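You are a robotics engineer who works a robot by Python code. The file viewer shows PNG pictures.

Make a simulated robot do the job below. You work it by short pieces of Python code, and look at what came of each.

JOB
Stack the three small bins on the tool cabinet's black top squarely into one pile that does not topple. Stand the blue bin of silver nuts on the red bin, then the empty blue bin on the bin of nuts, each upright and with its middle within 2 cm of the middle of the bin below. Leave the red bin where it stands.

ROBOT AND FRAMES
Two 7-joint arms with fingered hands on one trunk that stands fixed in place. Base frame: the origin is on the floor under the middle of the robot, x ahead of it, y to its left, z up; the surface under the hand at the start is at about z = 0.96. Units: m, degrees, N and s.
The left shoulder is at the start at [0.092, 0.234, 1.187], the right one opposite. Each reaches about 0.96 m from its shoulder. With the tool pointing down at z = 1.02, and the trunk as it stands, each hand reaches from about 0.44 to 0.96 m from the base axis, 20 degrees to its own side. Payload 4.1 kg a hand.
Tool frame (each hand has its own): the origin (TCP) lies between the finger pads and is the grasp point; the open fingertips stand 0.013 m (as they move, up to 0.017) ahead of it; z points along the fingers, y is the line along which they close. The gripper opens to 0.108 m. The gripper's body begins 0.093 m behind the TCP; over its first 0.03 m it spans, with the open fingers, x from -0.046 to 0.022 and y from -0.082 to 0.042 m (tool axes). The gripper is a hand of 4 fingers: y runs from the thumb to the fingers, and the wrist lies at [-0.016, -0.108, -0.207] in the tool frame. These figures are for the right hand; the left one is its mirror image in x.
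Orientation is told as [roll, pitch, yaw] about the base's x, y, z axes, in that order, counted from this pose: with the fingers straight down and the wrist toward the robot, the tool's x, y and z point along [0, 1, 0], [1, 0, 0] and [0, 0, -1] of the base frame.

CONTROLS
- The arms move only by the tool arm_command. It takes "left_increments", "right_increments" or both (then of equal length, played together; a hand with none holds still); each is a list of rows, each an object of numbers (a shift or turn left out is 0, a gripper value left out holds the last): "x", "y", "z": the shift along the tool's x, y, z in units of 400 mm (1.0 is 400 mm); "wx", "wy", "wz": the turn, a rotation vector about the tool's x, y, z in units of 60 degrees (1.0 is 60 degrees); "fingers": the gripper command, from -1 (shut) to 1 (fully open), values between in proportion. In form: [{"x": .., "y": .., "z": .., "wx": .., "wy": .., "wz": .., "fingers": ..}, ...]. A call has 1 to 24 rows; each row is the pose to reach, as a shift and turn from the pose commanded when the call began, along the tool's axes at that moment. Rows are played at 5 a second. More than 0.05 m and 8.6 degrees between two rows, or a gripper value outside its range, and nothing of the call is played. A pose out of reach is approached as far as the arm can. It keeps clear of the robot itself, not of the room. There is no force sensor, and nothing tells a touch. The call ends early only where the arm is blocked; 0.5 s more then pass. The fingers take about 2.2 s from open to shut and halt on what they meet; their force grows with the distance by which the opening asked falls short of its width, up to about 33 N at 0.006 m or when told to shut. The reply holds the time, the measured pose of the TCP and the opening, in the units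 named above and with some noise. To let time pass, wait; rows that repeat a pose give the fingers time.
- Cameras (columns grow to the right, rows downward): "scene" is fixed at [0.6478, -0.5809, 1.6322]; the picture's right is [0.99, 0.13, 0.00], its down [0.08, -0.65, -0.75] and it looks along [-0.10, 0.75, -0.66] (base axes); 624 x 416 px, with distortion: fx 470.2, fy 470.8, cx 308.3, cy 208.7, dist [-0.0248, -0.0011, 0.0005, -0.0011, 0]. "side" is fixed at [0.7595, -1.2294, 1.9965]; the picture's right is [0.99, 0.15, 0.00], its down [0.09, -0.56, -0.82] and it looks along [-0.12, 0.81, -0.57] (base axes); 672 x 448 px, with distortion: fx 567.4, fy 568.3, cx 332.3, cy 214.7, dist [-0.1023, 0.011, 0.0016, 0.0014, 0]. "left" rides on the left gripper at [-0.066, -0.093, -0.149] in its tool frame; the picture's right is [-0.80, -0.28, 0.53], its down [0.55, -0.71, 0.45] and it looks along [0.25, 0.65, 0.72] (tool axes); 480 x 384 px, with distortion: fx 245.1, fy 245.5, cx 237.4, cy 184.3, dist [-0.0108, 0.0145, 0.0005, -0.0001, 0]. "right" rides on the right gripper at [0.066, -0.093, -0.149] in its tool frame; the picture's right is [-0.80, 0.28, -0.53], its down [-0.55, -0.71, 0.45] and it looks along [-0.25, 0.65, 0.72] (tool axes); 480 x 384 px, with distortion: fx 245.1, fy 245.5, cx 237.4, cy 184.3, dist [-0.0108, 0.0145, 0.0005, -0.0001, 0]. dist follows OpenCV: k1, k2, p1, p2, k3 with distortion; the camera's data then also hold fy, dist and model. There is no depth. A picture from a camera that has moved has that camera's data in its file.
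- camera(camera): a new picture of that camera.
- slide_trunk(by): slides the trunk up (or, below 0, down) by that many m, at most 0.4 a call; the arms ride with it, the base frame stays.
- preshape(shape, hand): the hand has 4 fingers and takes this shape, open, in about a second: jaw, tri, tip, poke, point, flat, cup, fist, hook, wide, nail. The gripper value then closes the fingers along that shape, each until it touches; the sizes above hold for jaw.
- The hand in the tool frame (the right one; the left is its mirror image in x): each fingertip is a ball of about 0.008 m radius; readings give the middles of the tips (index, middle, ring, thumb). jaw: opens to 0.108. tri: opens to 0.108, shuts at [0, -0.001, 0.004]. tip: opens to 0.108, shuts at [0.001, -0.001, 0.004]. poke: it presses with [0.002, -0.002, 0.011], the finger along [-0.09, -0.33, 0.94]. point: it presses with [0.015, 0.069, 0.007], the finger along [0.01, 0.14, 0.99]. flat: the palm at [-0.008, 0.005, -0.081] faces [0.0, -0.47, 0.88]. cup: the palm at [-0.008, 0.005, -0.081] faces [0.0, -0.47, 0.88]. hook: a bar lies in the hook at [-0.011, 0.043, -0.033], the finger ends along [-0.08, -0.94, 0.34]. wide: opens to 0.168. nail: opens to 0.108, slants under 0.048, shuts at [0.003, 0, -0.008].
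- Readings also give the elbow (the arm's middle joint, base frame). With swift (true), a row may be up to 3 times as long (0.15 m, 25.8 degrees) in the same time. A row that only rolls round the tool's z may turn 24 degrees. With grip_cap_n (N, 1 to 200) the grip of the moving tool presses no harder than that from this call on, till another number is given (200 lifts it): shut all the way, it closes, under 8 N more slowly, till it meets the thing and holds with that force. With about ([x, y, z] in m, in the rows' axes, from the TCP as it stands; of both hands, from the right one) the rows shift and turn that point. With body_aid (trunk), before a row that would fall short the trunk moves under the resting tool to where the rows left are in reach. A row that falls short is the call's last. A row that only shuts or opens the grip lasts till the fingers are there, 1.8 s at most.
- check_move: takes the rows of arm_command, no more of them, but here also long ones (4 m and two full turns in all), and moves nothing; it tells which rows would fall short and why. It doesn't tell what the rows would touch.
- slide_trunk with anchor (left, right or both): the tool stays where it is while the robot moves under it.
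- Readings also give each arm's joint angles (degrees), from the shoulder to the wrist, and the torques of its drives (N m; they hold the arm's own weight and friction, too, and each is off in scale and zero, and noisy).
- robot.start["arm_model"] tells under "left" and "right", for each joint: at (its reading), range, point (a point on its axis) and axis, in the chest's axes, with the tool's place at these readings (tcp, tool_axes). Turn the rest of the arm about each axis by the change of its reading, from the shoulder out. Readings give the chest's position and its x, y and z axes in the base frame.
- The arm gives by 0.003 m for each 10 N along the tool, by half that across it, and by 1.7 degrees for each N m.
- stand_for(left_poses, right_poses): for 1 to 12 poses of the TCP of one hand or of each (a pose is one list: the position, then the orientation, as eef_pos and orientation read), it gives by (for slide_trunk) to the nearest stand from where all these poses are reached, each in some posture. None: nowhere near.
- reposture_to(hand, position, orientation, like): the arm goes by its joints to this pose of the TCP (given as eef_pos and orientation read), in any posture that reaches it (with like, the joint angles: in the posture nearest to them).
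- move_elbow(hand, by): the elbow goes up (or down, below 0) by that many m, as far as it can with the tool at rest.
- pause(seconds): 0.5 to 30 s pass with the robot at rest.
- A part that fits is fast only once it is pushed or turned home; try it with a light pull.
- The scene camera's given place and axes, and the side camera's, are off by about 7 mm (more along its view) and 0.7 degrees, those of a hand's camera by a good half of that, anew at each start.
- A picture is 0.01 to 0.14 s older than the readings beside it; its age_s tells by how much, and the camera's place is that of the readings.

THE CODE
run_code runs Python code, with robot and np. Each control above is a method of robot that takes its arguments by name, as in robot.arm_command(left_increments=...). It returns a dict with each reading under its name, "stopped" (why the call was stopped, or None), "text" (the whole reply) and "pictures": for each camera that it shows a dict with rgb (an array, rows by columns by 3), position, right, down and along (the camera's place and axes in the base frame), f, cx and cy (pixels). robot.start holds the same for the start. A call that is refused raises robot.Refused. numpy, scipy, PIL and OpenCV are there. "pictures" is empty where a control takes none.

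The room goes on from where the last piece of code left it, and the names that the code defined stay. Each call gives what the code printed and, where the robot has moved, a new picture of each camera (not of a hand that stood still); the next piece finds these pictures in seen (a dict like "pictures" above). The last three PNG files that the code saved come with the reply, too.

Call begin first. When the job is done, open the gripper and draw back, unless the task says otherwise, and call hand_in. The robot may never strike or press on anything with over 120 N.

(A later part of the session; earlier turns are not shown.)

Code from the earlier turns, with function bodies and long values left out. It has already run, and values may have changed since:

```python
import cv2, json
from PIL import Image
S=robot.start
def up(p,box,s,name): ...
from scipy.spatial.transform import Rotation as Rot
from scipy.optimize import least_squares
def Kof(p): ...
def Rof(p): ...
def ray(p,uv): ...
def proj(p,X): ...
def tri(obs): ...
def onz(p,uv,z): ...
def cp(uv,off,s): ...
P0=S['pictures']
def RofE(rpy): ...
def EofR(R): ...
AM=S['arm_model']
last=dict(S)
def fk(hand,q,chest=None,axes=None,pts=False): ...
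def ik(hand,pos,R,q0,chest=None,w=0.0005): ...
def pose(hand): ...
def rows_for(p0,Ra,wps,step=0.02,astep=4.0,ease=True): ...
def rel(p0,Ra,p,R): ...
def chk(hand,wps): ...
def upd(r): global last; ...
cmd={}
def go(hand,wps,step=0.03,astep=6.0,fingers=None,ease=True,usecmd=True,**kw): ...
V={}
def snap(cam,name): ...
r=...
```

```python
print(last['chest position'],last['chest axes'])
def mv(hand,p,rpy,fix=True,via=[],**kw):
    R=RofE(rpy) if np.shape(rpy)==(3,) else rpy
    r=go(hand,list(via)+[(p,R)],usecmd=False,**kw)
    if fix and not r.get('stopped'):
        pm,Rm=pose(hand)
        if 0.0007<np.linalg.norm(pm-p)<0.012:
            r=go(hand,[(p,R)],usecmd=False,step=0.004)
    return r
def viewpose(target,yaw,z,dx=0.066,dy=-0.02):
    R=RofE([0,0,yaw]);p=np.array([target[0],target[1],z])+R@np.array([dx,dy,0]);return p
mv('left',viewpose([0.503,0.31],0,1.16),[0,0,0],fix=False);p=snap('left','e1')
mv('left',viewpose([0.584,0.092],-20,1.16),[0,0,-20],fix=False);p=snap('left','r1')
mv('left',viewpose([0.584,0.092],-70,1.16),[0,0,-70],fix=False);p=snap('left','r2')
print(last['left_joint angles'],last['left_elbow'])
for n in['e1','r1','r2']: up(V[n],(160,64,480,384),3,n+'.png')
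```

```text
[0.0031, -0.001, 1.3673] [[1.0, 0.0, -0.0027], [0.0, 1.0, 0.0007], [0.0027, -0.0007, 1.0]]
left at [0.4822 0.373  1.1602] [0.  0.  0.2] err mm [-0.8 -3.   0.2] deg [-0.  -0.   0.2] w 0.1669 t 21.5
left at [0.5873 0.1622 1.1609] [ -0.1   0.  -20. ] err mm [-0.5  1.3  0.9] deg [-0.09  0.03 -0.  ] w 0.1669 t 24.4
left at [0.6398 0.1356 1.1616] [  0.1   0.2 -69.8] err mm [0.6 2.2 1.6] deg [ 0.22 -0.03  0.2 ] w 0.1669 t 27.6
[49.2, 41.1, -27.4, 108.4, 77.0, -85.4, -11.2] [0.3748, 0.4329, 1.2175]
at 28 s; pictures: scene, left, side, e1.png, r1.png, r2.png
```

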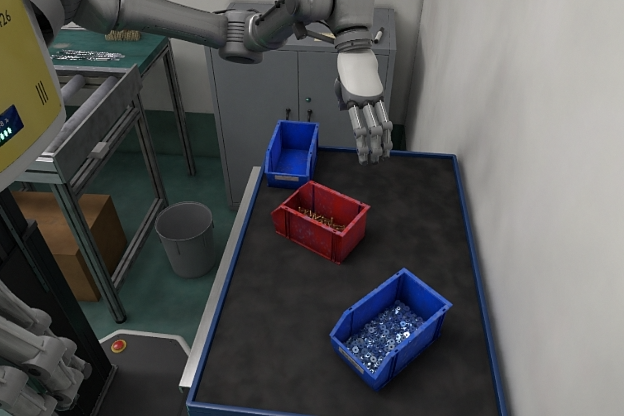

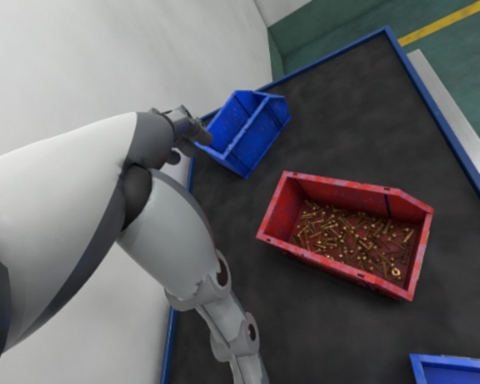

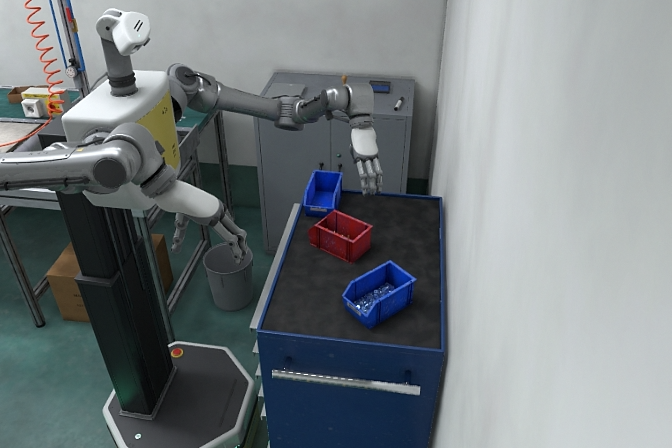

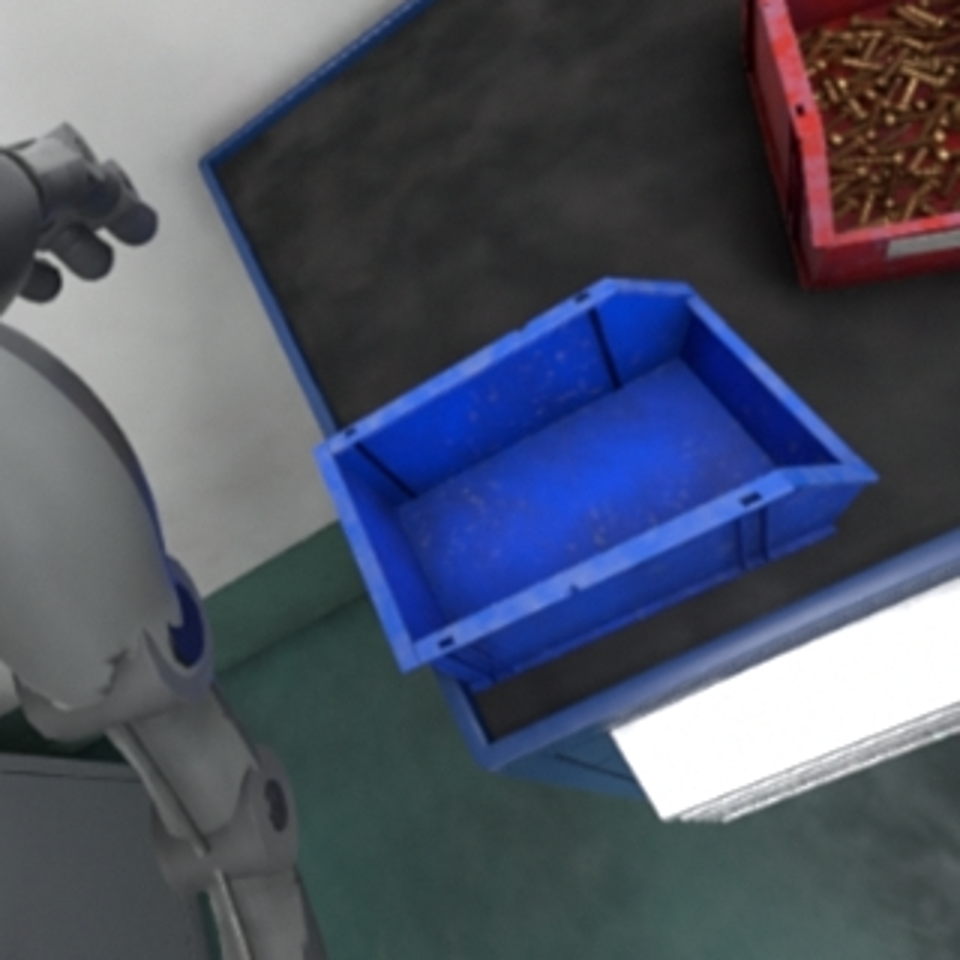

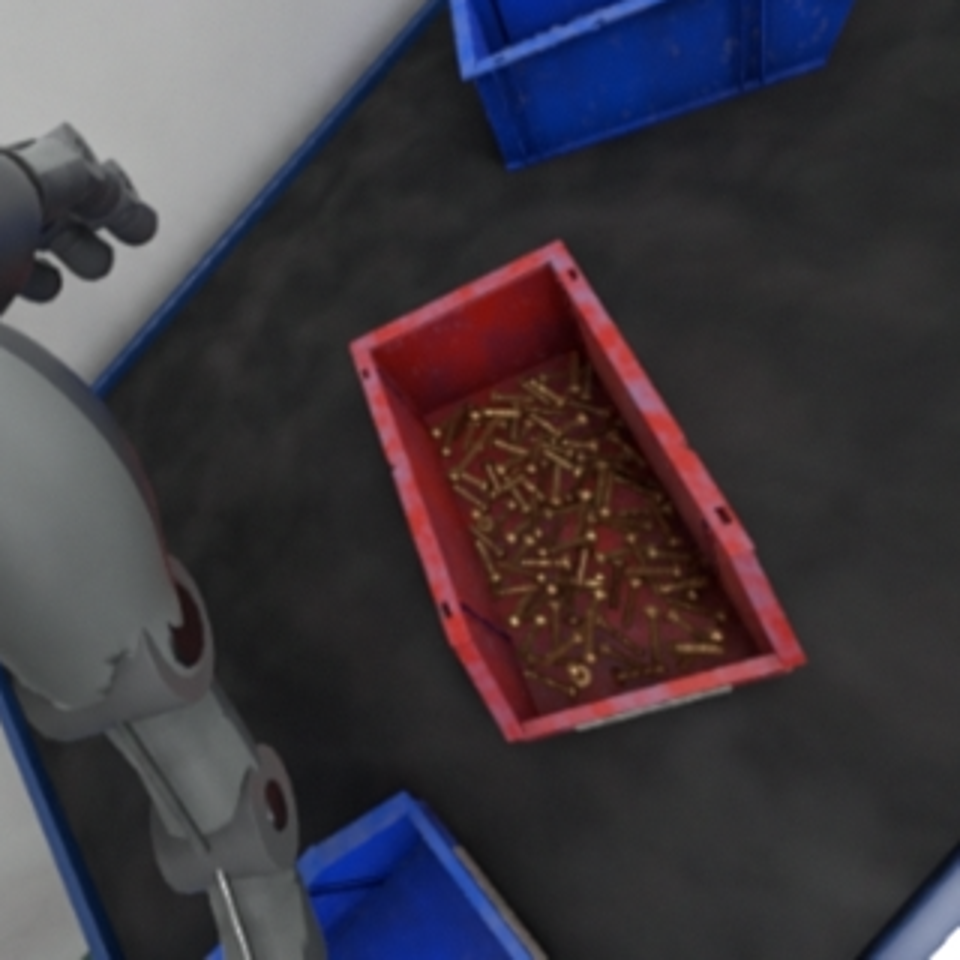

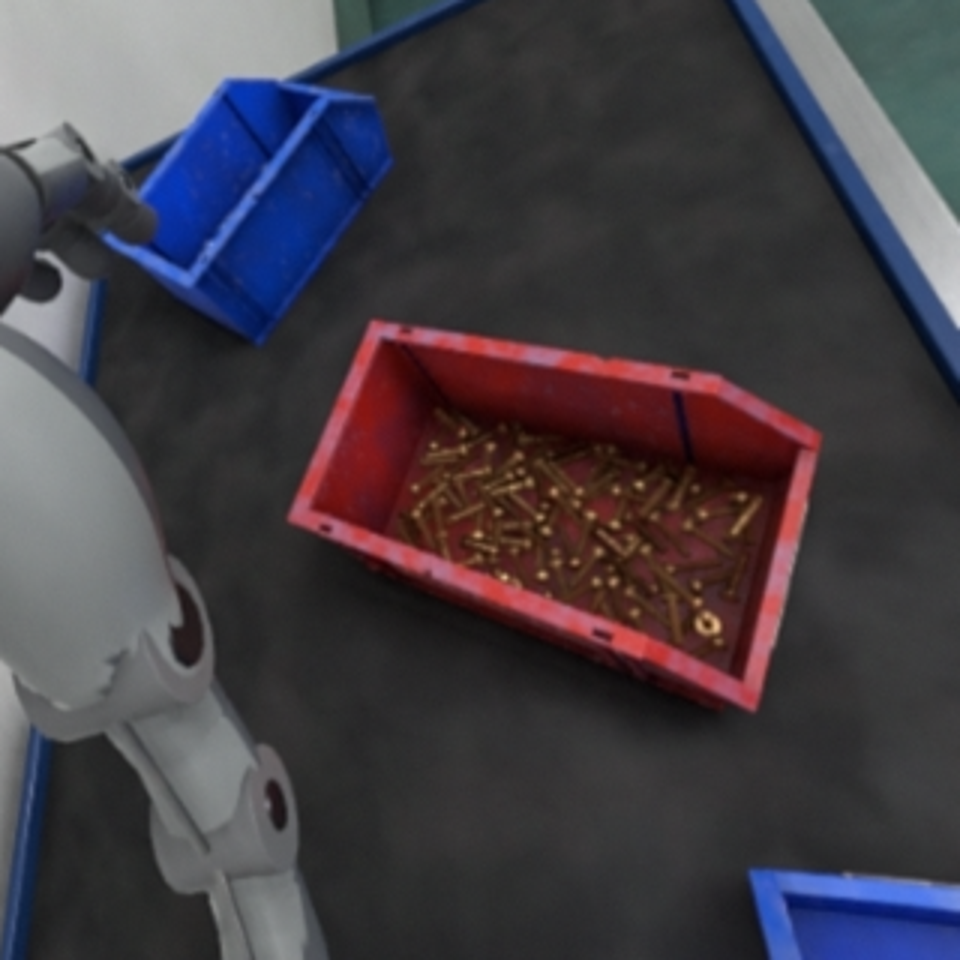

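```python
print(chk('left',[(viewpose([0.584,0.092],-118.5,1.16),RofE([0,0,-118.5])),(viewpose([0.72,-0.145],-85,1.16),RofE([0,0,-85])),(viewpose([0.72,-0.145],-43,1.16),RofE([0,0,-43]))]))
mv('left',viewpose([0.584,0.092],-118.5,1.16),[0,0,-118.5],fix=False);p=snap('left','r3');print(last['left_joint angles'],last['left_elbow'])
mv('left',viewpose([0.72,-0.145],-85,1.16),[0,0,-85],fix=False);p=snap('left','n1');print(last['left_joint angles'],last['left_elbow'])
mv('left',viewpose([0.72,-0.145],-43,1.16),[0,0,-43],fix=False);p=snap('left','n2');print(last['left_joint angles'],last['left_elbow'])
for n in['r3','n1','n2']: up(V[n],(160,64,480,384),3,n+'.png')
```

```text
left hand would fall short: row 2 (row 2: the arm is stretched; short by 0.015 m and 2.0 degrees; another posture of the arm reaches the last pose; with body_aid the robot looks for a place from which the rows are in reach)
left fingertips at the last pose, as now bent (base frame): [[0.81, -0.154, 1.179], [0.823, -0.14, 1.178], [0.835, -0.127, 1.183], [0.69, -0.016, 1.177]]
left at [0.652  0.0765 1.1581] [  -0.1   -0.2 -118.6] err mm [ 0.5 -1.6 -1.9] deg [-0.13  0.18 -0.1 ] w 0.1669 t 30.5
[63.6, 30.1, -32.5, 81.9, 97.6, -101.3, -59.0] [0.4381, 0.3437, 1.2611]
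left at [ 0.7763 -0.1072  1.1629] [  0.3  -0.1 -87.5] err mm [-7.7 12.1  2.9] deg [-0.08 -0.31 -2.5 ] w 0.1669 t 33.6
[89.5, 2.7, -39.6, 23.3, 86.9, -76.2, -56.1] [0.4595, 0.1197, 1.3769]
left at [ 0.7465 -0.0807  1.1588] [  0.2   0.1 -42.8] err mm [-3.9  2.4 -1.2] deg [ 0.21 -0.06  0.2 ] w 0.1669 t 36.5
[71.1, 19.7, -51.8, 79.9, 54.3, -70.8, 23.7] [0.4584, 0.2569, 1.2767]
at 36 s; pictures: scene, left, side, r3.png, n1.png, n2.png
```

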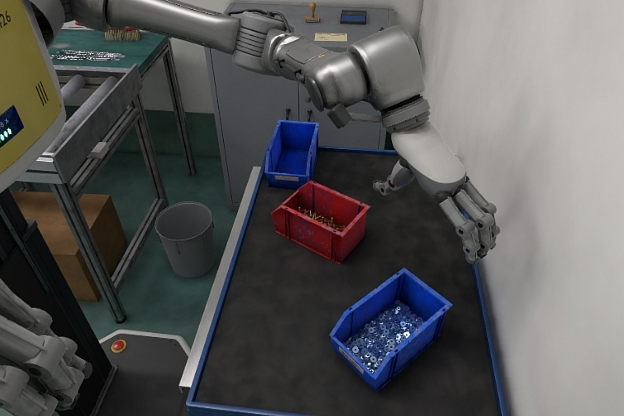

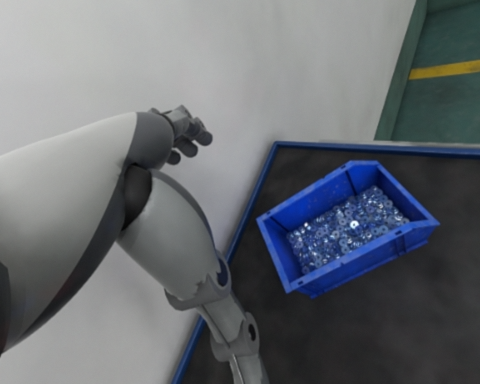

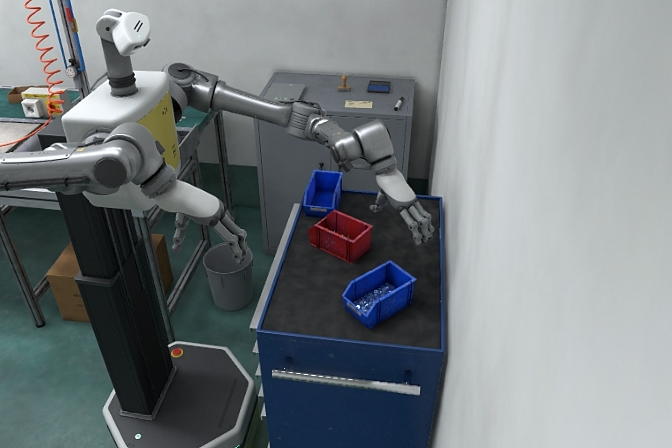

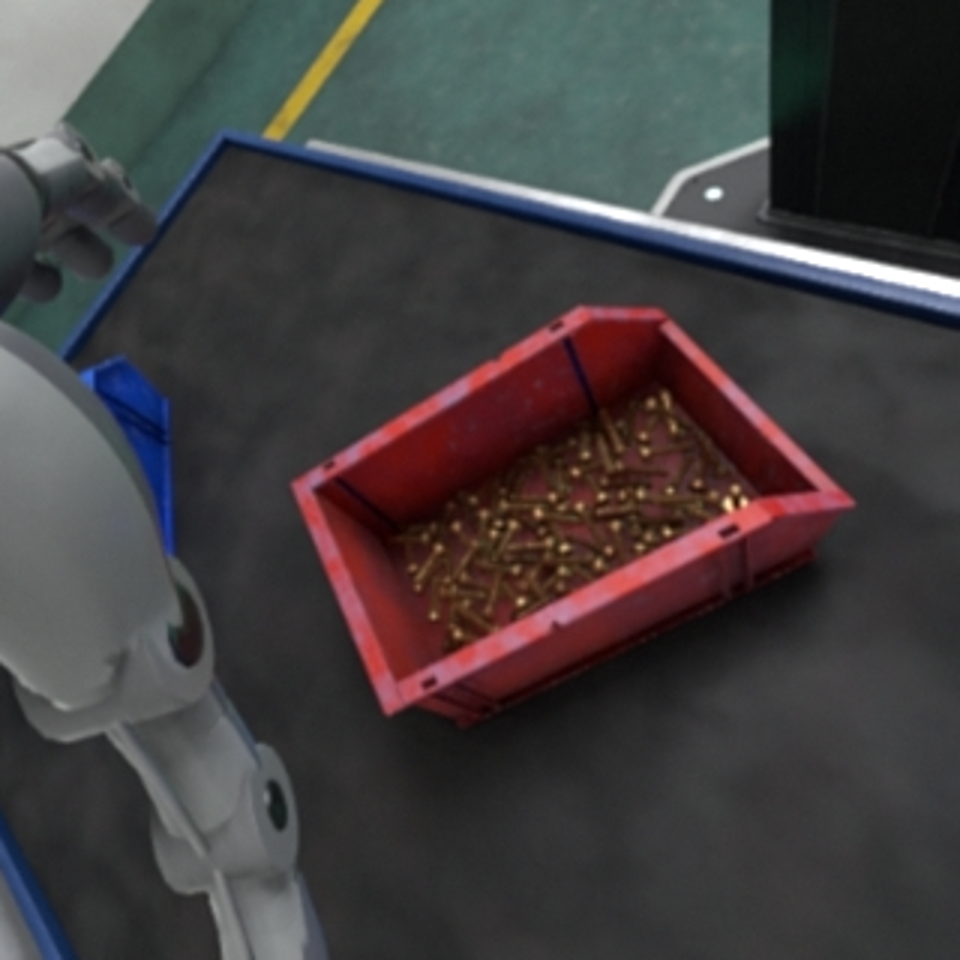

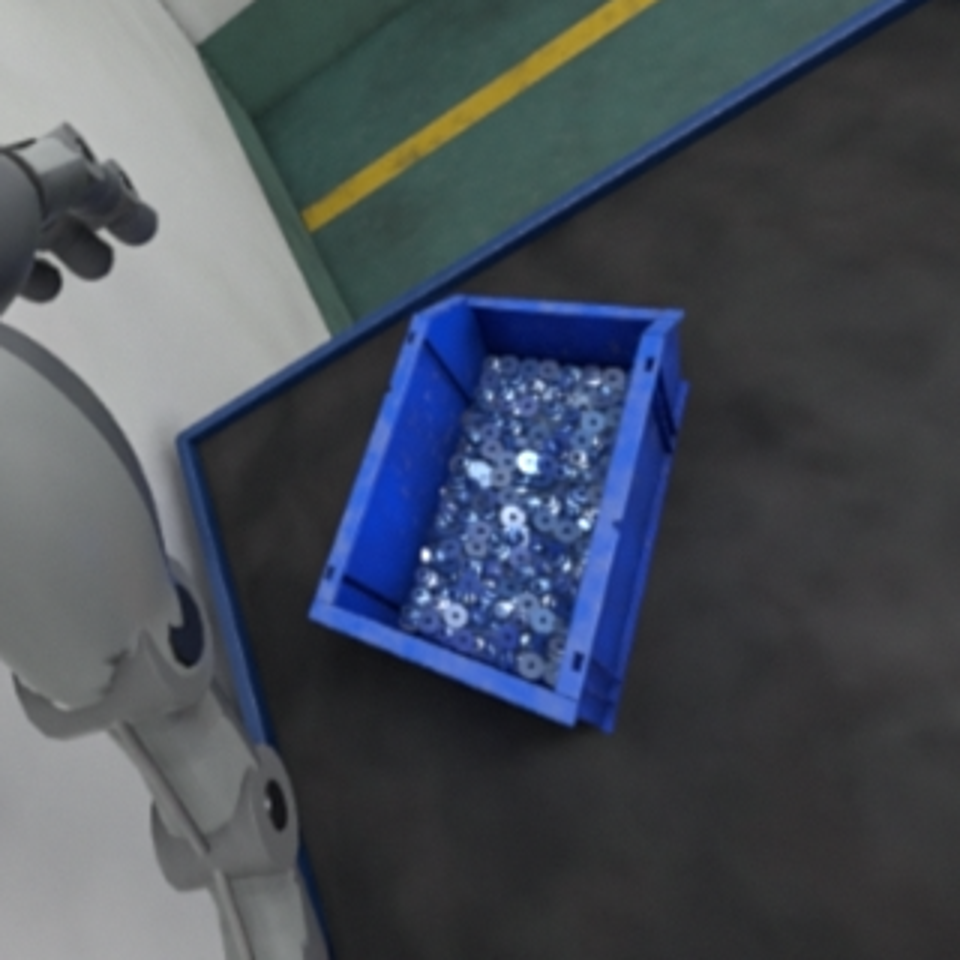

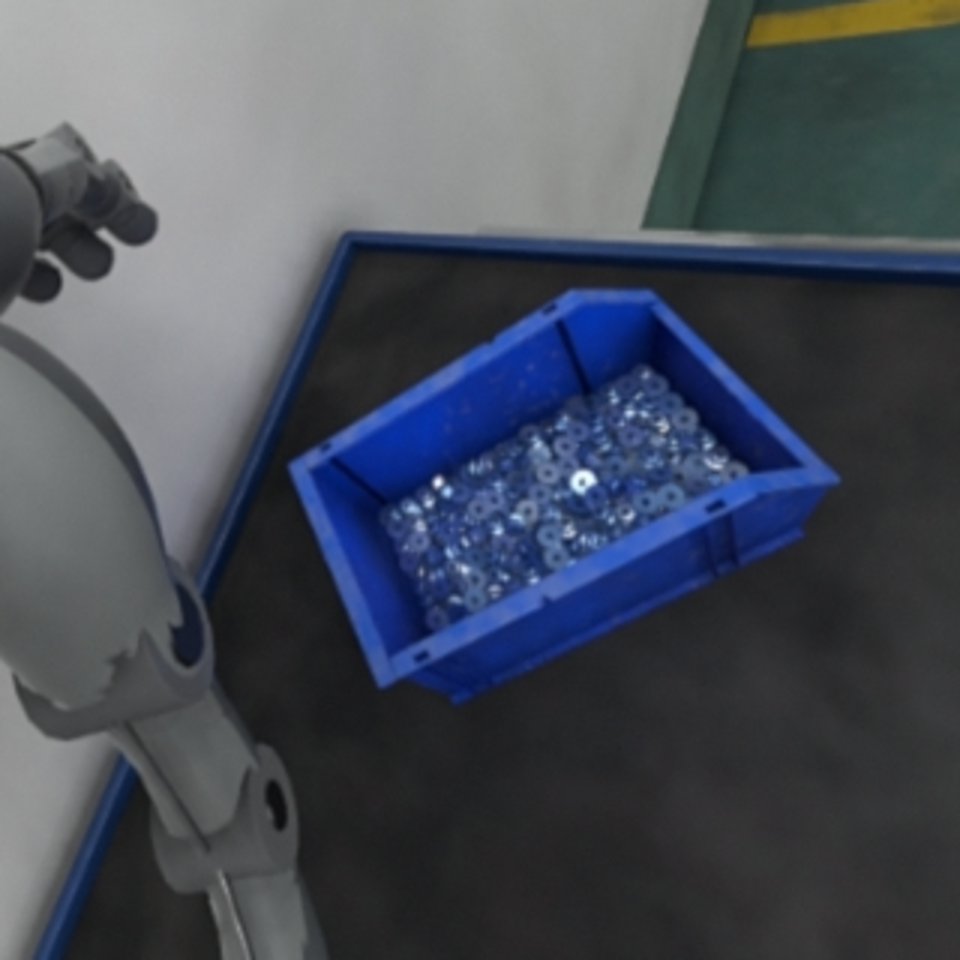

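```python
up(V['1scene'],(255,110,385,270),7,'a.png')
up(V['1side'],(295,160,385,270),10,'b.png')
up(V['1right'],(0,140,170,260),6,'c.png')
```

```text
at 36 s; pictures: a.png, b.png, c.png
```

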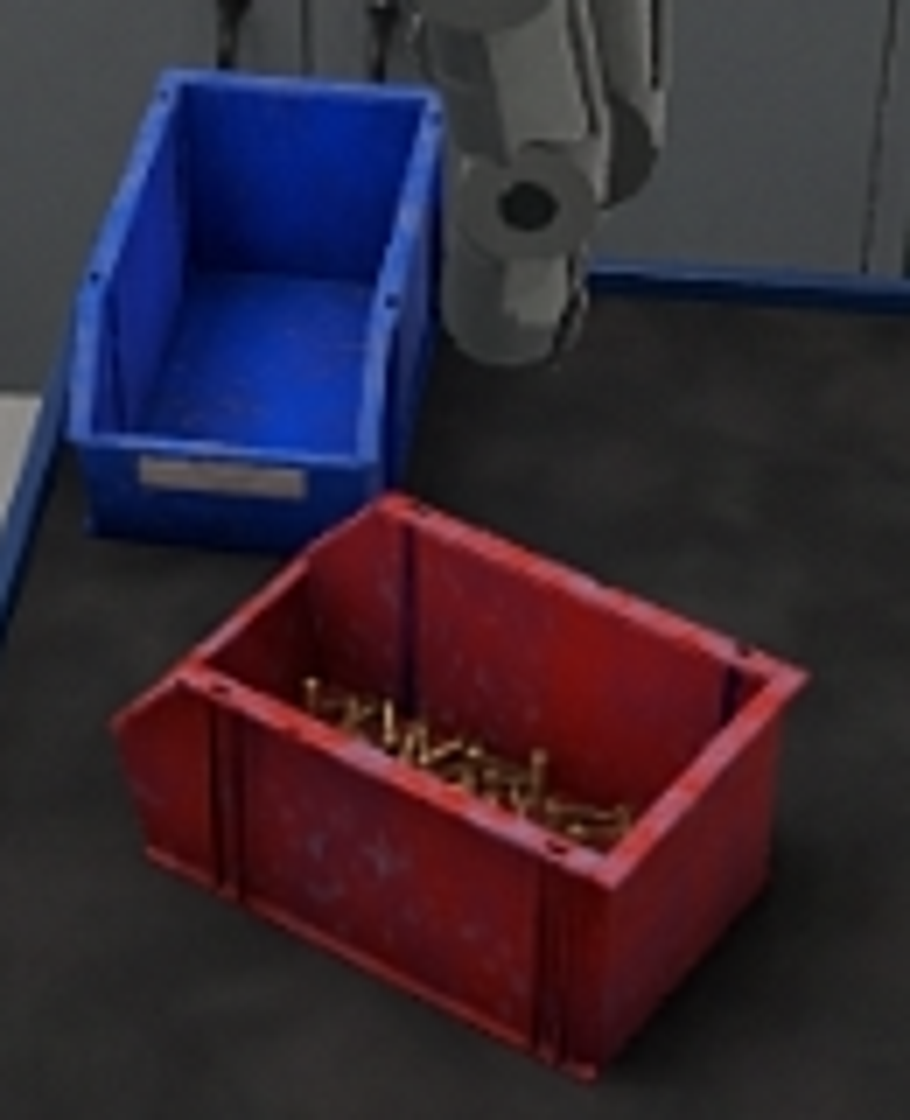

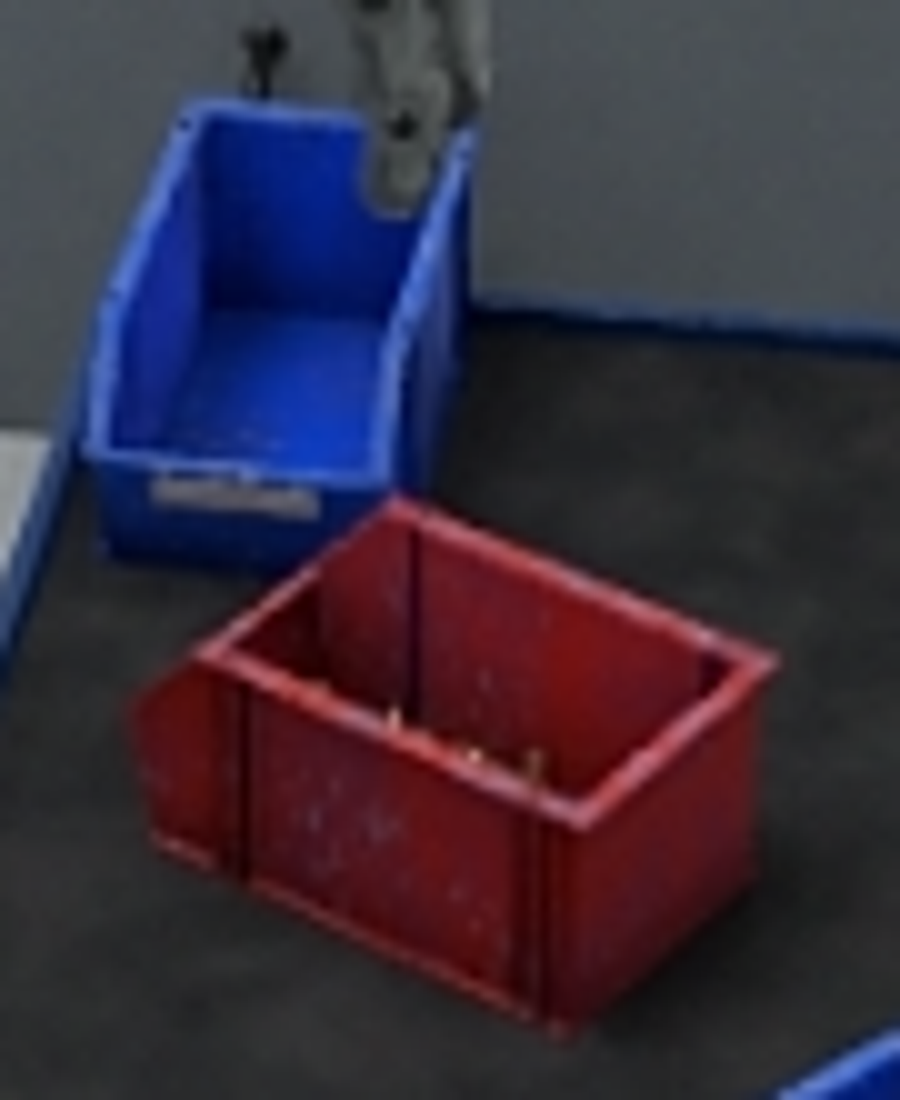

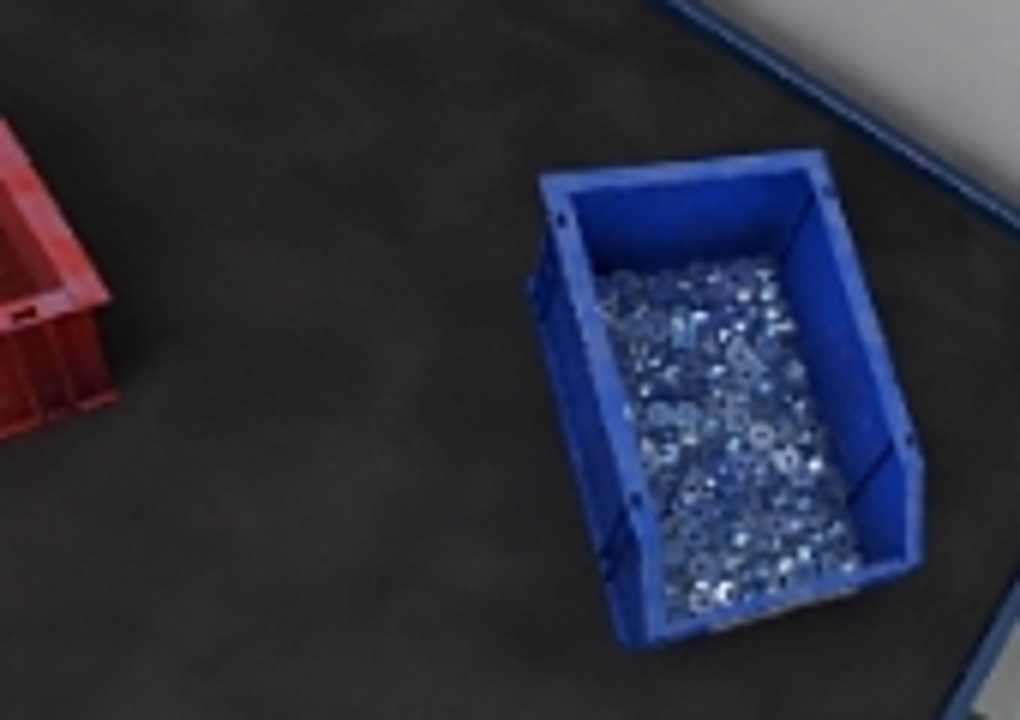

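```python
OBS=[]
def add(view,b,off,s,d):
    for k,uv in d.items(): OBS.append((view,b,k,np.array(cp(uv,off,s))))
o=(160,64)
add('n2','N',o,3,{'A+':(379,688),'A-':(288,466),'hb+':(421,656),'hb-':(325,446),'hf+':(715,506),'hf-':(549,309),'E+':(840,481),'E-':(652,291),'C-':(570,291),'H+':(457,703),'G+':(803,536)})
add('n1','N',o,3,{'A+':(574,727),'A-':(309,616),'hb+':(578,661),'hb-':(330,571),'hf+':(649,362),'hf-':(411,337),'E+':(685,311),'E-':(462,296),'H+':(612,732),'G+':(689,383)})
add('r3','R',o,3,{'A+':(388,715),'A-':(291,485),'hb+':(429,683),'hb-':(329,465),'hf+':(729,531),'hf-':(556,327),'E+':(856,504),'E-':(664,311),'C-':(582,306),'H+':(463,728),'G+':(815,558)})
add('r2','R',o,3,{'A+':(287,520),'A-':(373,321),'hb+':(325,527),'hb-':(406,330),'hf+':(602,634),'hf-':(680,374),'E+':(755,712),'E-':(823,436),'C-':(721,376)})
add('r1','R',o,3,{'A+':(349,346),'A-':(559,239),'hb+':(365,373),'hb-':(572,273),'hf+':(447,609),'hf-':(723,514),'E+':(509,742),'E-':(806,662)})
add('e1','E',o,3,{'A+':(404,672),'A-':(314,451),'hb+':(446,641),'hb-':(350,431),'hf+':(751,498),'hf-':(583,297),'E+':(879,478),'E-':(690,284),'C-':(608,278),'H+':(477,692),'G+':(836,531)})
add('e1','R',o,3,{'hf+':(800,110),'E+':(812,247)})
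add('r1','N',o,3,{'A+':(463,81),'hb+':(500,62),'H+':(508,170),'G+':(826,64)})
add('r1','E',o,3,{'E-':(405,792)})
add('r2','N',o,3,{'A+':(190,286),'H+':(259,346),'G+':(393,160)})
add('r2','E',o,3,{'E-':(750,870)})
add('0left','R',(240,150),4,{'A+':(550,116),'A-':(893,70),'hb+':(564,159),'hb-':(897,121),'hf+':(608,453),'E+':(627,602)})
add('0left','E',(240,150),4,{'A-':(52,768),'hb-':(95,762),'hf-':(361,649),'E-':(487,605)})
add('0scene','N',(240,100),4,{'A+':(655,671),'A-':(851,820),'hb+':(630,695),'hb-':(816,840),'hf+':(442,835),'hf-':(625,1002),'E+':(358,940),'E-':(541,1118),'G-':(545,1163),'H-':(803,940)})
add('1scene','R',(255,110),7,{'A+':(811,675),'A-':(610,888),'hb+':(744,652),'hb-':(556,848),'hf+':(422,511),'hf-':(221,688),'E-':(108,724),'H-':(592,1080),'G-':(145,855)})
add('1scene','E',(255,110),7,{'A+':(163,70),'hb+':(164,94),'hb-':(435,117),'hf+':(95,278),'hf-':(391,300),'E+':(66,440),'G+':(86,533)})
add('0side','N',(260,150),5,{'A+':(650,550),'A-':(785,648),'E+':(409,728),'E-':(534,833),'G-':(548,895),'H-':(764,762),'hb-':(755,657),'hf-':(601,757)})
add('1side','R',(295,160),10,{'A+':(783,660),'A-':(583,829),'E-':(128,712),'H-':(566,1038),'G-':(152,842)})
add('1side','E',(295,160),10,{'A+':(186,100),'hb+':(186,124),'hf+':(110,297),'hf-':(408,323),'E+':(82,456)})
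add('0right','N',(70,80),6,{'A+':(198,160),'A-':(556,178),'hb+':(227,217),'hb-':(571,230),'hf+':(338,585),'hf-':(690,543),'E+':(352,787),'E-':(702,716),'H+':(168,352)})
add('1right','N',(0,140),6,{'A+':(540,175),'A-':(822,150),'hb+':(561,219),'hb-':(829,192),'hf+':(635,499),'hf-':(910,439),'E+':(650,643),'E-':(921,567),'H+':(527,285)})
add('1right','R',(0,140),6,{'A-':(112,300),'hb-':(25,315),'H-':(118,401)})
SH0=dict(L=0.162,W=0.096,uhb=0.07,uhf=-0.04,vh=0.044,uC=-0.052,dE=0.031,uH=0.075,uG=-0.07,vB=0.045,Ht=0.093)
def feat(k,sh):
    s=1 if k[-1]=='+' else -1;n=k[:-1]
    return np.array({'A':(sh['L']/2,s*sh['W']/2,0),'hb':(sh['uhb'],s*sh['vh'],0),'hf':(sh['uhf'],s*sh['vh'],0),'C':(sh['uC'],s*sh['W']/2,0),'E':(-sh['L']/2,s*sh['W']/2,-sh['dE']),'H':(sh['uH'],s*sh['vB'],-sh['Ht']),'G':(sh['uG'],s*sh['vB'],-sh['Ht'])}[n])
CAMS=['left','right','scene','side']
def corr(p,e,e2=None):
    R=Rof(p);q=dict(p);R2=R@Rot.from_rotvec(e[3:]).as_matrix();pos=p['position']+R@e[:3]
    if e2 is not None: R2=Rot.from_rotvec(e2[3:]).as_matrix()@R2;pos=pos+e2[:3]
    q['position']=pos;q['right'],q['down'],q['along']=R2.T;return q
def rz(a): return Rot.from_euler('z',a,degrees=True).as_matrix()
views=sorted({o[0] for o in OBS if V[o[0]]['cam'] in('left','right')})
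def unpack(x):
    sh=dict(zip(SH0,x[:11]));B={b:(np.array([x[11+3*i],x[12+3*i],x[20]]),rz(x[13+3*i])) for i,b in enumerate('RNE')}
    CE={c:x[21+6*i:27+6*i] for i,c in enumerate(CAMS)};VE={v:x[45+6*i:51+6*i] for i,v in enumerate(views)}
    return sh,B,CE,VE
def res(x,det=False):
    sh,B,CE,VE=unpack(x);r=[];C={}
    for v,b,k,uv in OBS:
        if v not in C: C[v]=corr(V[v],CE[V[v]['cam']],VE.get(v))
        X=B[b][0]+B[b][1]@feat(k,sh);d=proj(C[v],X)[0]-uv
        if det and np.linalg.norm(d)>0.8: print(v,b,k,d)
        r+=list(d/(0.25 if k[0]=='h' else 0.5))
    for c in CAMS:
        s=(0.003,0.005) if c in('left','right') else (0.006,0.009)
        r+=list(CE[c][:3]/s[0])+list(CE[c][3:]/s[1])
    for v in views: r+=list(VE[v][:3]/0.0004)+list(VE[v][3:]/0.0015)
    return np.array(r)
x0=np.r_[list(SH0.values()),0.584,0.092,-28.5,0.717,-0.147,47,0.503,0.303,90,1.054,np.zeros(24+6*len(views))]
sol=least_squares(res,x0,loss='soft_l1',x_scale='jac',max_nfev=30)
SH,B,CE,VE=unpack(sol.x);r=res(sol.x,True)
print(np.sqrt(np.mean(r**2)));print({k:round(v,4) for k,v in SH.items()});print(sol.x[11:21]);
sd_=np.sqrt(np.diag(np.linalg.inv(sol.jac.T@sol.jac)));print(sd_[:21])
for c in CAMS: print(c,CE[c][:3]*1000,np.degrees(CE[c][3:]))
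for v in views: print(v,VE[v][:3]*1000,np.degrees(VE[v][3:]))
```

```text
n2 N A+ [-0.2408 -1.0482]
n2 N C- [ 0.9955 -0.6885]
n1 N A+ [-1.1609 -1.3138]
n1 N E- [-1.8667  0.0672]
n1 N H+ [-0.1116 -0.7994]
r3 R A+ [-0.7186 -0.9347]
r3 R E- [-1.8634 -0.7057]
r2 R E- [-0.3153 -1.1731]
r1 R A+ [ 0.4042 -0.9176]
r1 R E- [ 0.9437 -0.1762]
e1 E A+ [-0.5799 -1.0459]
e1 E E- [-1.3014 -0.4673]
r1 N A+ [-0.0794 -1.1437]
r2 N G+ [0.4149 0.7395]
0left R A- [-0.908   0.2832]
0left E A- [-0.2312  1.4404]
0scene N A- [-0.41   -0.7704]
0scene N E- [-0.0279  1.1619]
0scene N G- [0.815  0.5065]
1scene R A- [ 0.7149 -0.5551]
0side N E- [0.5551 1.1489]
0side N hf- [-0.4124 -1.295 ]
1side R E- [-0.717  -0.4764]
0right N E+ [-0.6574  0.7618]
0.94855837070247
{'L': np.float64(0.1657), 'W': np.float64(0.0976), 'uhb': np.float64(0.0644), 'uhf': np.float64(-0.0426), 'vh': np.float64(0.0468), 'uC': np.float64(-0.0542), 'dE': np.float64(0.0332), 'uH': np.float64(0.0785), 'uG': np.float64(-0.0721), 'vB': np.float64(0.0483), 'Ht': np.float64(0.0784)}
[  0.588    0.0907 -28.4252   0.7223  -0.1459  47.0702   0.5067   0.298   88.2497   1.0418]
[0.0004 0.0003 0.0002 0.0002 0.0001 0.0004 0.0004 0.0004 0.0004 0.0003 0.0007 0.0004 0.0004 0.1158 0.0006 0.0006 0.1214 0.0005 0.0006 0.1397 0.0025]
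left [ 0.8009  2.5397 -2.2336] [ 0.0517  0.3338 -0.3968]
right [-0.0591  0.4406 -1.536 ] [-0.0374 -0.0108 -0.0363]
scene [-0.2303  1.998   2.062 ] [-0.5941  0.3379  0.2653]
side [ 1.719  -1.5162  3.0528] [-0.3541  0.2254 -0.049 ]
0left [0.1033 0.0148 0.2581] [ 0.0244 -0.0545  0.0179]
0right [-0.018   0.1006 -0.0819] [0.022  0.0298 0.0235]
1right [-0.0033 -0.0977  0.0964] [-0.0246 -0.0252 -0.0224]
e1 [ 0.0587 -0.0764  0.1761] [-0.0441 -0.0408  0.0027]
n1 [ 0.1652  0.2791 -0.5525] [ 0.1415 -0.059  -0.0087]
n2 [-0.0917 -0.1523  0.2192] [-0.038   0.0208 -0.0278]
r1 [-0.2728  0.2112  0.5044] [ 0.0288 -0.0153 -0.0147]
r2 [ 0.0668 -0.2341 -1.8655] [0.0133 0.0245 0.022 ]
r3 [-0.045  -0.0293 -0.1859] [0.0252 0.0328 0.0123]
at 36 s; pictures: none, as the robot has not moved
```

```python
sol=least_squares(res,x0,method='lm')
SH,B,CE,VE=unpack(sol.x);r=res(sol.x,True)
print(np.sqrt(np.mean(r**2)));print({k:round(float(v),4) for k,v in SH.items()});print(sol.x[11:21]);
sd_=np.sqrt(np.diag(np.linalg.inv(sol.jac.T@sol.jac)));print(sd_[:21])
for c in CAMS: print(c,CE[c][:3]*1000,np.degrees(CE[c][3:]))
for v in views: print(v,VE[v][:3]*1000,np.degrees(VE[v][3:]))
```

```text
n2 N A+ [-0.3262 -1.0011]
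n2 N C- [ 0.8784 -0.616 ]
n1 N A+ [-1.1018 -1.2316]
n1 N E- [-1.7416  0.0917]
r3 R A+ [-0.7791 -0.9303]
r3 R E- [-1.6955 -0.7102]
r2 R E- [-0.4237 -1.0374]
r1 R A+ [ 0.4263 -0.8602]
r1 R E- [ 0.9602 -0.1381]
e1 E A+ [-0.6612 -0.9979]
e1 E E- [-1.2123 -0.4381]
r1 N A+ [-0.0825 -0.9501]
r2 N G+ [0.4352 0.7708]
r2 E E- [-0.6134 -0.6433]
0left R A- [-0.8321  0.2592]
0left E A- [-0.3213  1.3672]
0scene N A- [-0.4171 -0.7998]
0scene N E- [-0.0207  1.1291]
0scene N G- [0.7589 0.3924]
1scene R A- [ 0.7412 -0.5413]
0side N E- [0.6144 1.4235]
0side N hf- [-0.3702 -1.0326]
0right N E+ [-0.6364  0.7389]
0.924437634096077
{'L': 0.1658, 'W': 0.0976, 'uhb': 0.0644, 'uhf': -0.0426, 'vh': 0.0468, 'uC': -0.0541, 'dE': 0.0332, 'uH': 0.0785, 'uG': -0.0722, 'vB': 0.0482, 'Ht': 0.0783}
[  0.5881   0.0908 -28.433    0.7224  -0.1459  47.0636   0.5068   0.2981  88.2195   1.0416]
[0.0003 0.0002 0.0002 0.0001 0.0001 0.0003 0.0003 0.0003 0.0003 0.0002 0.0005 0.0004 0.0004 0.0975 0.0005 0.0005 0.1037 0.0005 0.0005 0.1161 0.0021]
left [ 1.0631  3.0051 -1.9762] [ 0.0854  0.3152 -0.4085]
right [-0.042   0.6744 -1.4135] [-0.0359 -0.0217 -0.0115]
scene [-0.6202  2.3123  1.9787] [-0.5828  0.3665  0.2633]
side [ 2.5148 -5.0723  3.2465] [-0.4761  0.2006  0.0372]
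0left [ 0.0999 -0.0174  0.3785] [ 0.024  -0.0579  0.0415]
0right [-0.0196  0.1126 -0.0905] [0.0243 0.032  0.027 ]
1right [-0.005  -0.1123  0.1028] [-0.0245 -0.0281 -0.027 ]
e1 [ 0.1287 -0.078   0.2437] [-0.0354 -0.0578 -0.0126]
n1 [ 0.1762  0.3386 -0.5221] [ 0.1031 -0.0609 -0.0031]
n2 [-0.087  -0.2046  0.3028] [-0.0497  0.0162 -0.0449]
r1 [-0.382  0.301  0.721] [ 0.0104 -0.048  -0.0378]
r2 [ 0.1452 -0.3461 -0.9978] [0.0637 0.0561 0.0283]
r3 [-0.0611 -0.0193 -0.1353] [0.0226 0.0421 0.0388]
at 36 s; pictures: none, as the robot has not moved
```

```python
FN=['A','hb','hf','C','E','H','G']
F0=np.array([feat(n+'+',SH) for n in FN])
def feat2(k,F):
    s=1 if k[-1]=='+' else -1;return F[FN.index(k[:-1])]*[1,s,1]
def unpack2(x):
    F=x[:21].reshape(7,3);B={b:(np.array([x[21+3*i],x[22+3*i],x[30]]),rz(x[23+3*i])) for i,b in enumerate('RNE')}
    CE={c:x[31+6*i:37+6*i] for i,c in enumerate(CAMS)};VE={v:x[55+6*i:61+6*i] for i,v in enumerate(views)}
    return F,B,CE,VE
def res2(x,det=False):
    F,B,CE,VE=unpack2(x);r=[];C={}
    for v,b,k,uv in OBS:
        if v not in C: C[v]=corr(V[v],CE[V[v]['cam']],VE.get(v))
        X=B[b][0]+B[b][1]@feat2(k,F);d=proj(C[v],X)[0]-uv
        if det and np.linalg.norm(d)>0.8: print(v,b,k,d)
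        r+=list(d/(0.25 if k[0]=='h' else 0.5))
    for c in CAMS:
        s=(0.003,0.005) if c in('left','right') else (0.006,0.009)
        r+=list(CE[c][:3]/s[0])+list(CE[c][3:]/s[1])
    for v in views: r+=list(VE[v][:3]/0.0004)+list(VE[v][3:]/0.0015)
    r+=[(F[0,0]+F[4,0])/1e-5,(F[1,2]+F[2,2])/1e-5]
    return np.array(r)
x1=np.r_[F0.ravel(),sol.x[11:]]
sol2=least_squares(res2,x1,method='lm')
F,B,CE,VE=unpack2(sol2.x);r=res2(sol2.x,True)
print(np.sqrt(np.mean(r**2)));print(dict(zip(FN,F)));print(sol2.x[21:31]);
sd_=np.sqrt(np.diag(np.linalg.inv(sol2.jac.T@sol2.jac)));print(sd_[:31])
for c in CAMS: print(c,CE[c][:3]*1000,np.degrees(CE[c][3:]))
for v in views: print(v,VE[v][:3]*1000,np.degrees(VE[v][3:]))
def overlay(p,bins,box,s,name,cam=None,ve=None):
    q=corr(p,CE[cam or p['cam']],ve);x0,y0,x1,y1=box
    im=np.array(Image.fromarray(p['rgb']).crop(box).resize(((x1-x0)*s,(y1-y0)*s),Image.BICUBIC))
    for t,R in bins:
        def px(k): return tuple(int(round(a*16)) for a in (proj(q,t+R@feat2(k,F))[0]-[x0,y0]+.5)*s-.5)
        for a,b in [('A+','A-'),('A+','C+'),('A-','C-'),('C+','E+'),('C-','E-'),('E+','E-'),('H+','G+'),('H-','G-'),('H+','H-'),('G+','G-')]:
            cv2.line(im,px(a),px(b),(0,255,0) if a[0] not in 'HG' else (255,255,0),1,cv2.LINE_AA,4)
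        for k in ['hb+','hb-','hf+','hf-']: cv2.circle(im,px(k),48,(255,255,0),1,cv2.LINE_AA,4)
    Image.fromarray(im).save(name)
overlay(V['n2'],[B['N']],(240,140,460,320),5,'a.png',ve=VE['n2'])
overlay(V['1scene'],B.values(),(255,110,465,400),4,'b.png')
```

```text
n2 N C- [ 0.8395 -0.4866]
n1 N E- [-1.2857  0.0289]
r3 R E- [-1.2541 -0.471 ]
e1 E A- [-0.3062 -0.8564]
e1 E E- [-0.8581 -0.2383]
e1 R E+ [ 0.8952 -0.0439]
r2 N A+ [0.1537 1.0425]
r2 N H+ [ 0.7897 -0.2473]
r2 N G+ [0.42   0.7746]
0left E A- [-0.3254  0.8107]
0scene N E- [-0.355   0.7284]
0side N E+ [0.2261 0.8258]
0side N E- [0.4136 1.2083]
0side N hf- [-0.3823 -1.0191]
1side R E- [-0.6035 -0.571 ]
0right N E- [-0.7515  0.4905]
0.783828919984531
{'A': array([ 0.0831,  0.0496, -0.001 ]), 'hb': array([0.0642, 0.0468, 0.0002]), 'hf': array([-0.0427,  0.0468, -0.0002]), 'C': array([-0.0543,  0.0496, -0.0015]), 'E': array([-0.0831,  0.0482, -0.0331]), 'H': array([ 0.0784,  0.0484, -0.0783]), 'G': array([-0.0723,  0.048 , -0.0786])}
[  0.5882   0.0908 -28.4408   0.7225  -0.1459  47.0452   0.5069   0.2981  88.2527   1.0417]
[0.0002 0.0002 0.0003 0.0002 0.0001 0.0001 0.0001 0.0001 0.0001 0.0003 0.0009 0.0015 0.0002 0.0001 0.0003 0.0003 0.0003 0.0007 0.0003 0.0003 0.0006 0.0004
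 0.0004 0.0979 0.0005 0.0005 0.1052 0.0005 0.0005 0.118  0.0021]
left [ 1.3304  3.0062 -2.0844] [ 0.0942  0.2674 -0.4087]
right [ 0.2208  0.8799 -1.5239] [-0.0152 -0.0337 -0.0091]
scene [-1.2353  2.4526  1.7597] [-0.575   0.4066  0.2362]
side [ 2.9239 -4.9639  3.4545] [-0.4757  0.1891  0.0565]
0left [ 0.0966 -0.0065  0.4067] [ 0.017  -0.0489  0.009 ]
0right [-0.0165  0.1153 -0.0937] [0.0285 0.0312 0.0267]
1right [-0.0107 -0.1203  0.1083] [-0.0273 -0.0283 -0.0254]
e1 [ 0.164  -0.1325  0.2087] [-0.04   -0.0602 -0.0066]
n1 [ 0.1699  0.3293 -0.4645] [ 0.0984 -0.0755  0.003 ]
n2 [-0.0725 -0.2228  0.2891] [-0.0534  0.0054 -0.0414]
r1 [-0.4248  0.3809  0.7115] [ 0.0085 -0.0515 -0.0448]
r2 [ 0.1456 -0.3679 -1.0171] [0.0734 0.0696 0.043 ]
r3 [-0.0555 -0.0004 -0.1451] [0.017  0.0391 0.0495]
at 36 s; pictures: a.png, b.png
```

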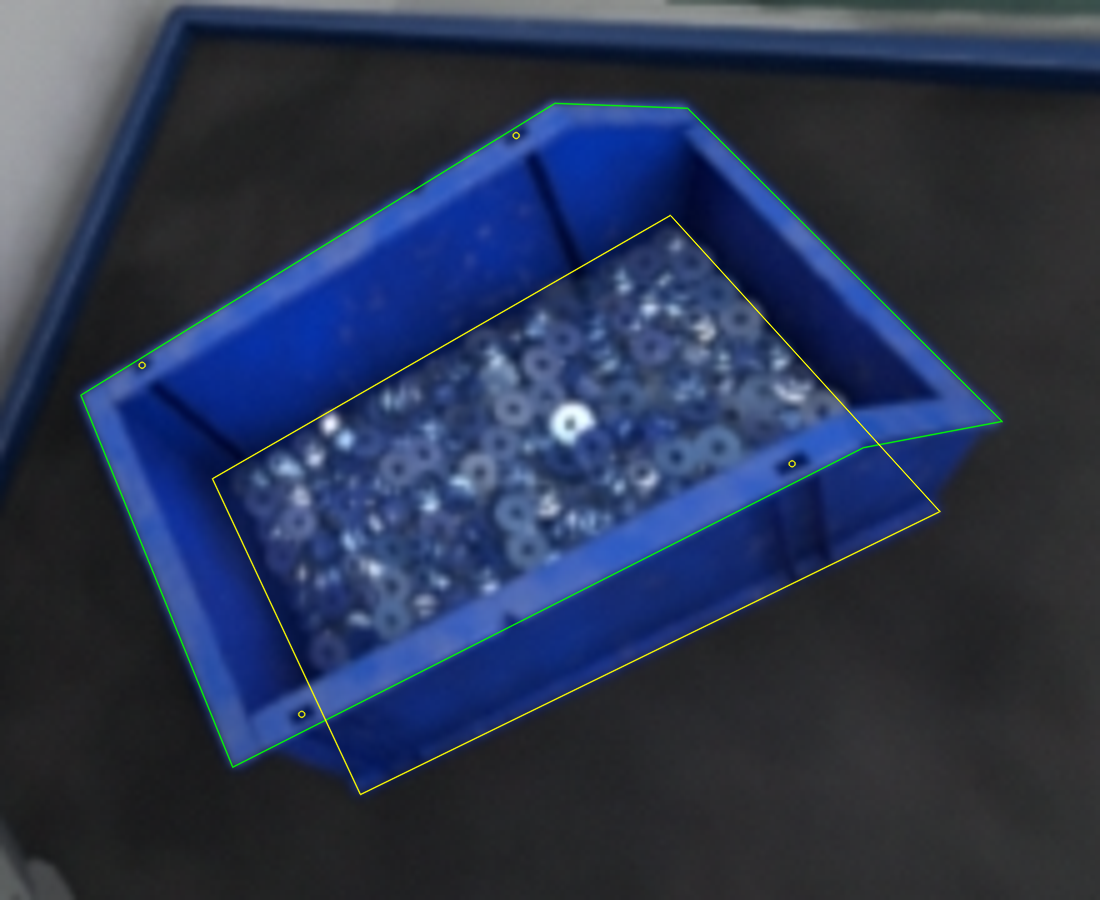

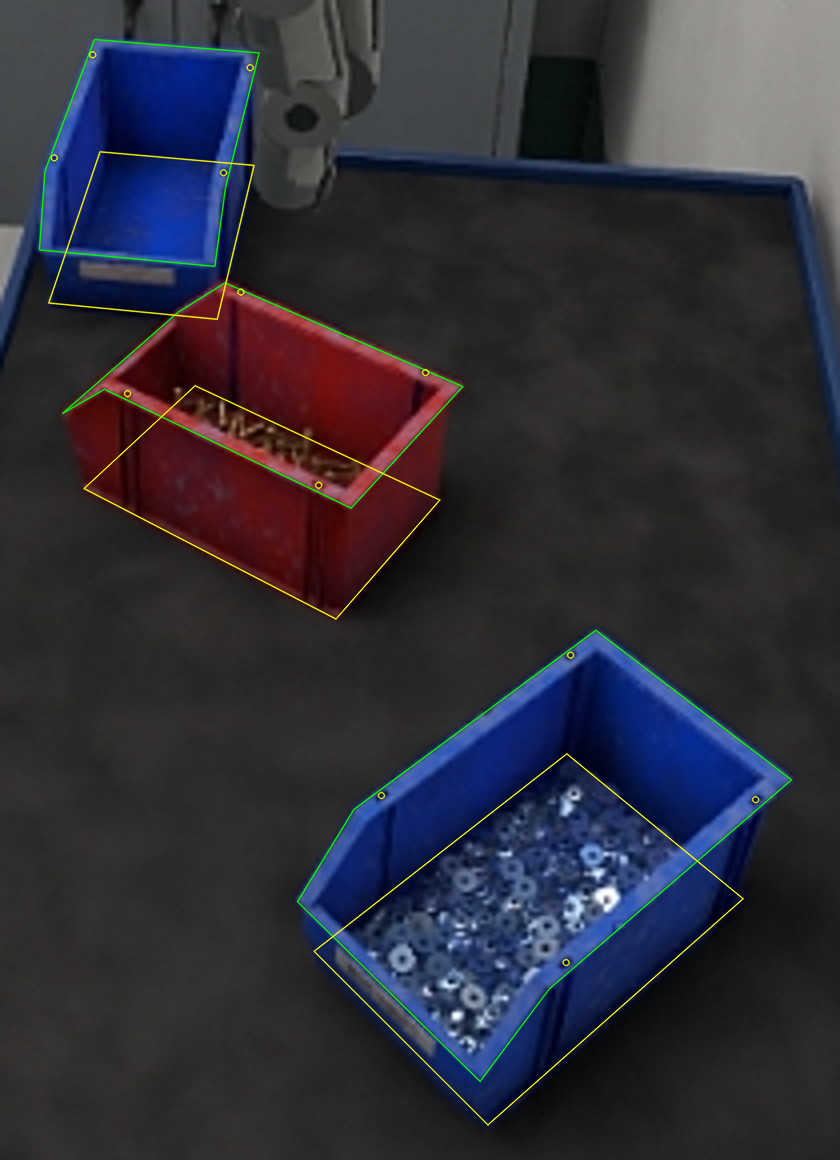

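```python
tN,RN=B['N'];yN=47.05-90
Rg=RofE([0,0,yN]);pg=tN+RN@np.array([-0.007,0,-0.020])
print(pg,chk('left',[(pg+[0,0,0.1],Rg),(pg,Rg)]))
upd(robot.arm_command(left_increments=[dict(fingers=0.6)]))
mv('left',pg+[0,0,0.06],Rg)
p=snap('left','n3');overlay(p,[B['N']],(160,100,480,384),3,'a.png')
print(last['left_joint angles'],last['left_elbow'],last['left_fingertips'])
```

```text
[ 0.7177 -0.151   1.0217] every row is in reach
left fingertips at the last pose, as now bent (base frame): [[0.779, -0.222, 1.042], [0.792, -0.208, 1.041], [0.804, -0.195, 1.045], [0.659, -0.084, 1.039]]
left at [ 0.7189 -0.1531  1.0821] [  0.    0.1 -42.9] err mm [ 1.2 -2.1  0.4] deg [0.07 0.07 0.05] w 0.1338 t 40.1
left at [ 0.7168 -0.1484  1.0799] [  0.1   0.  -42.8] err mm [-0.9  2.6 -1.8] deg [ 0.07 -0.07  0.15] w 0.1338 t 40.7
[67.0, 11.1, -57.1, 75.8, 45.4, -65.8, 28.7] [0.4449, 0.2108, 1.2358] [[-0.0088, 0.0748, -0.0039], [0.0107, 0.0744, -0.0047], [0.0263, 0.075, -0.0084], [0.008, -0.0746, -0.0048]]
at 41 s; pictures: scene, left, side, a.png
```

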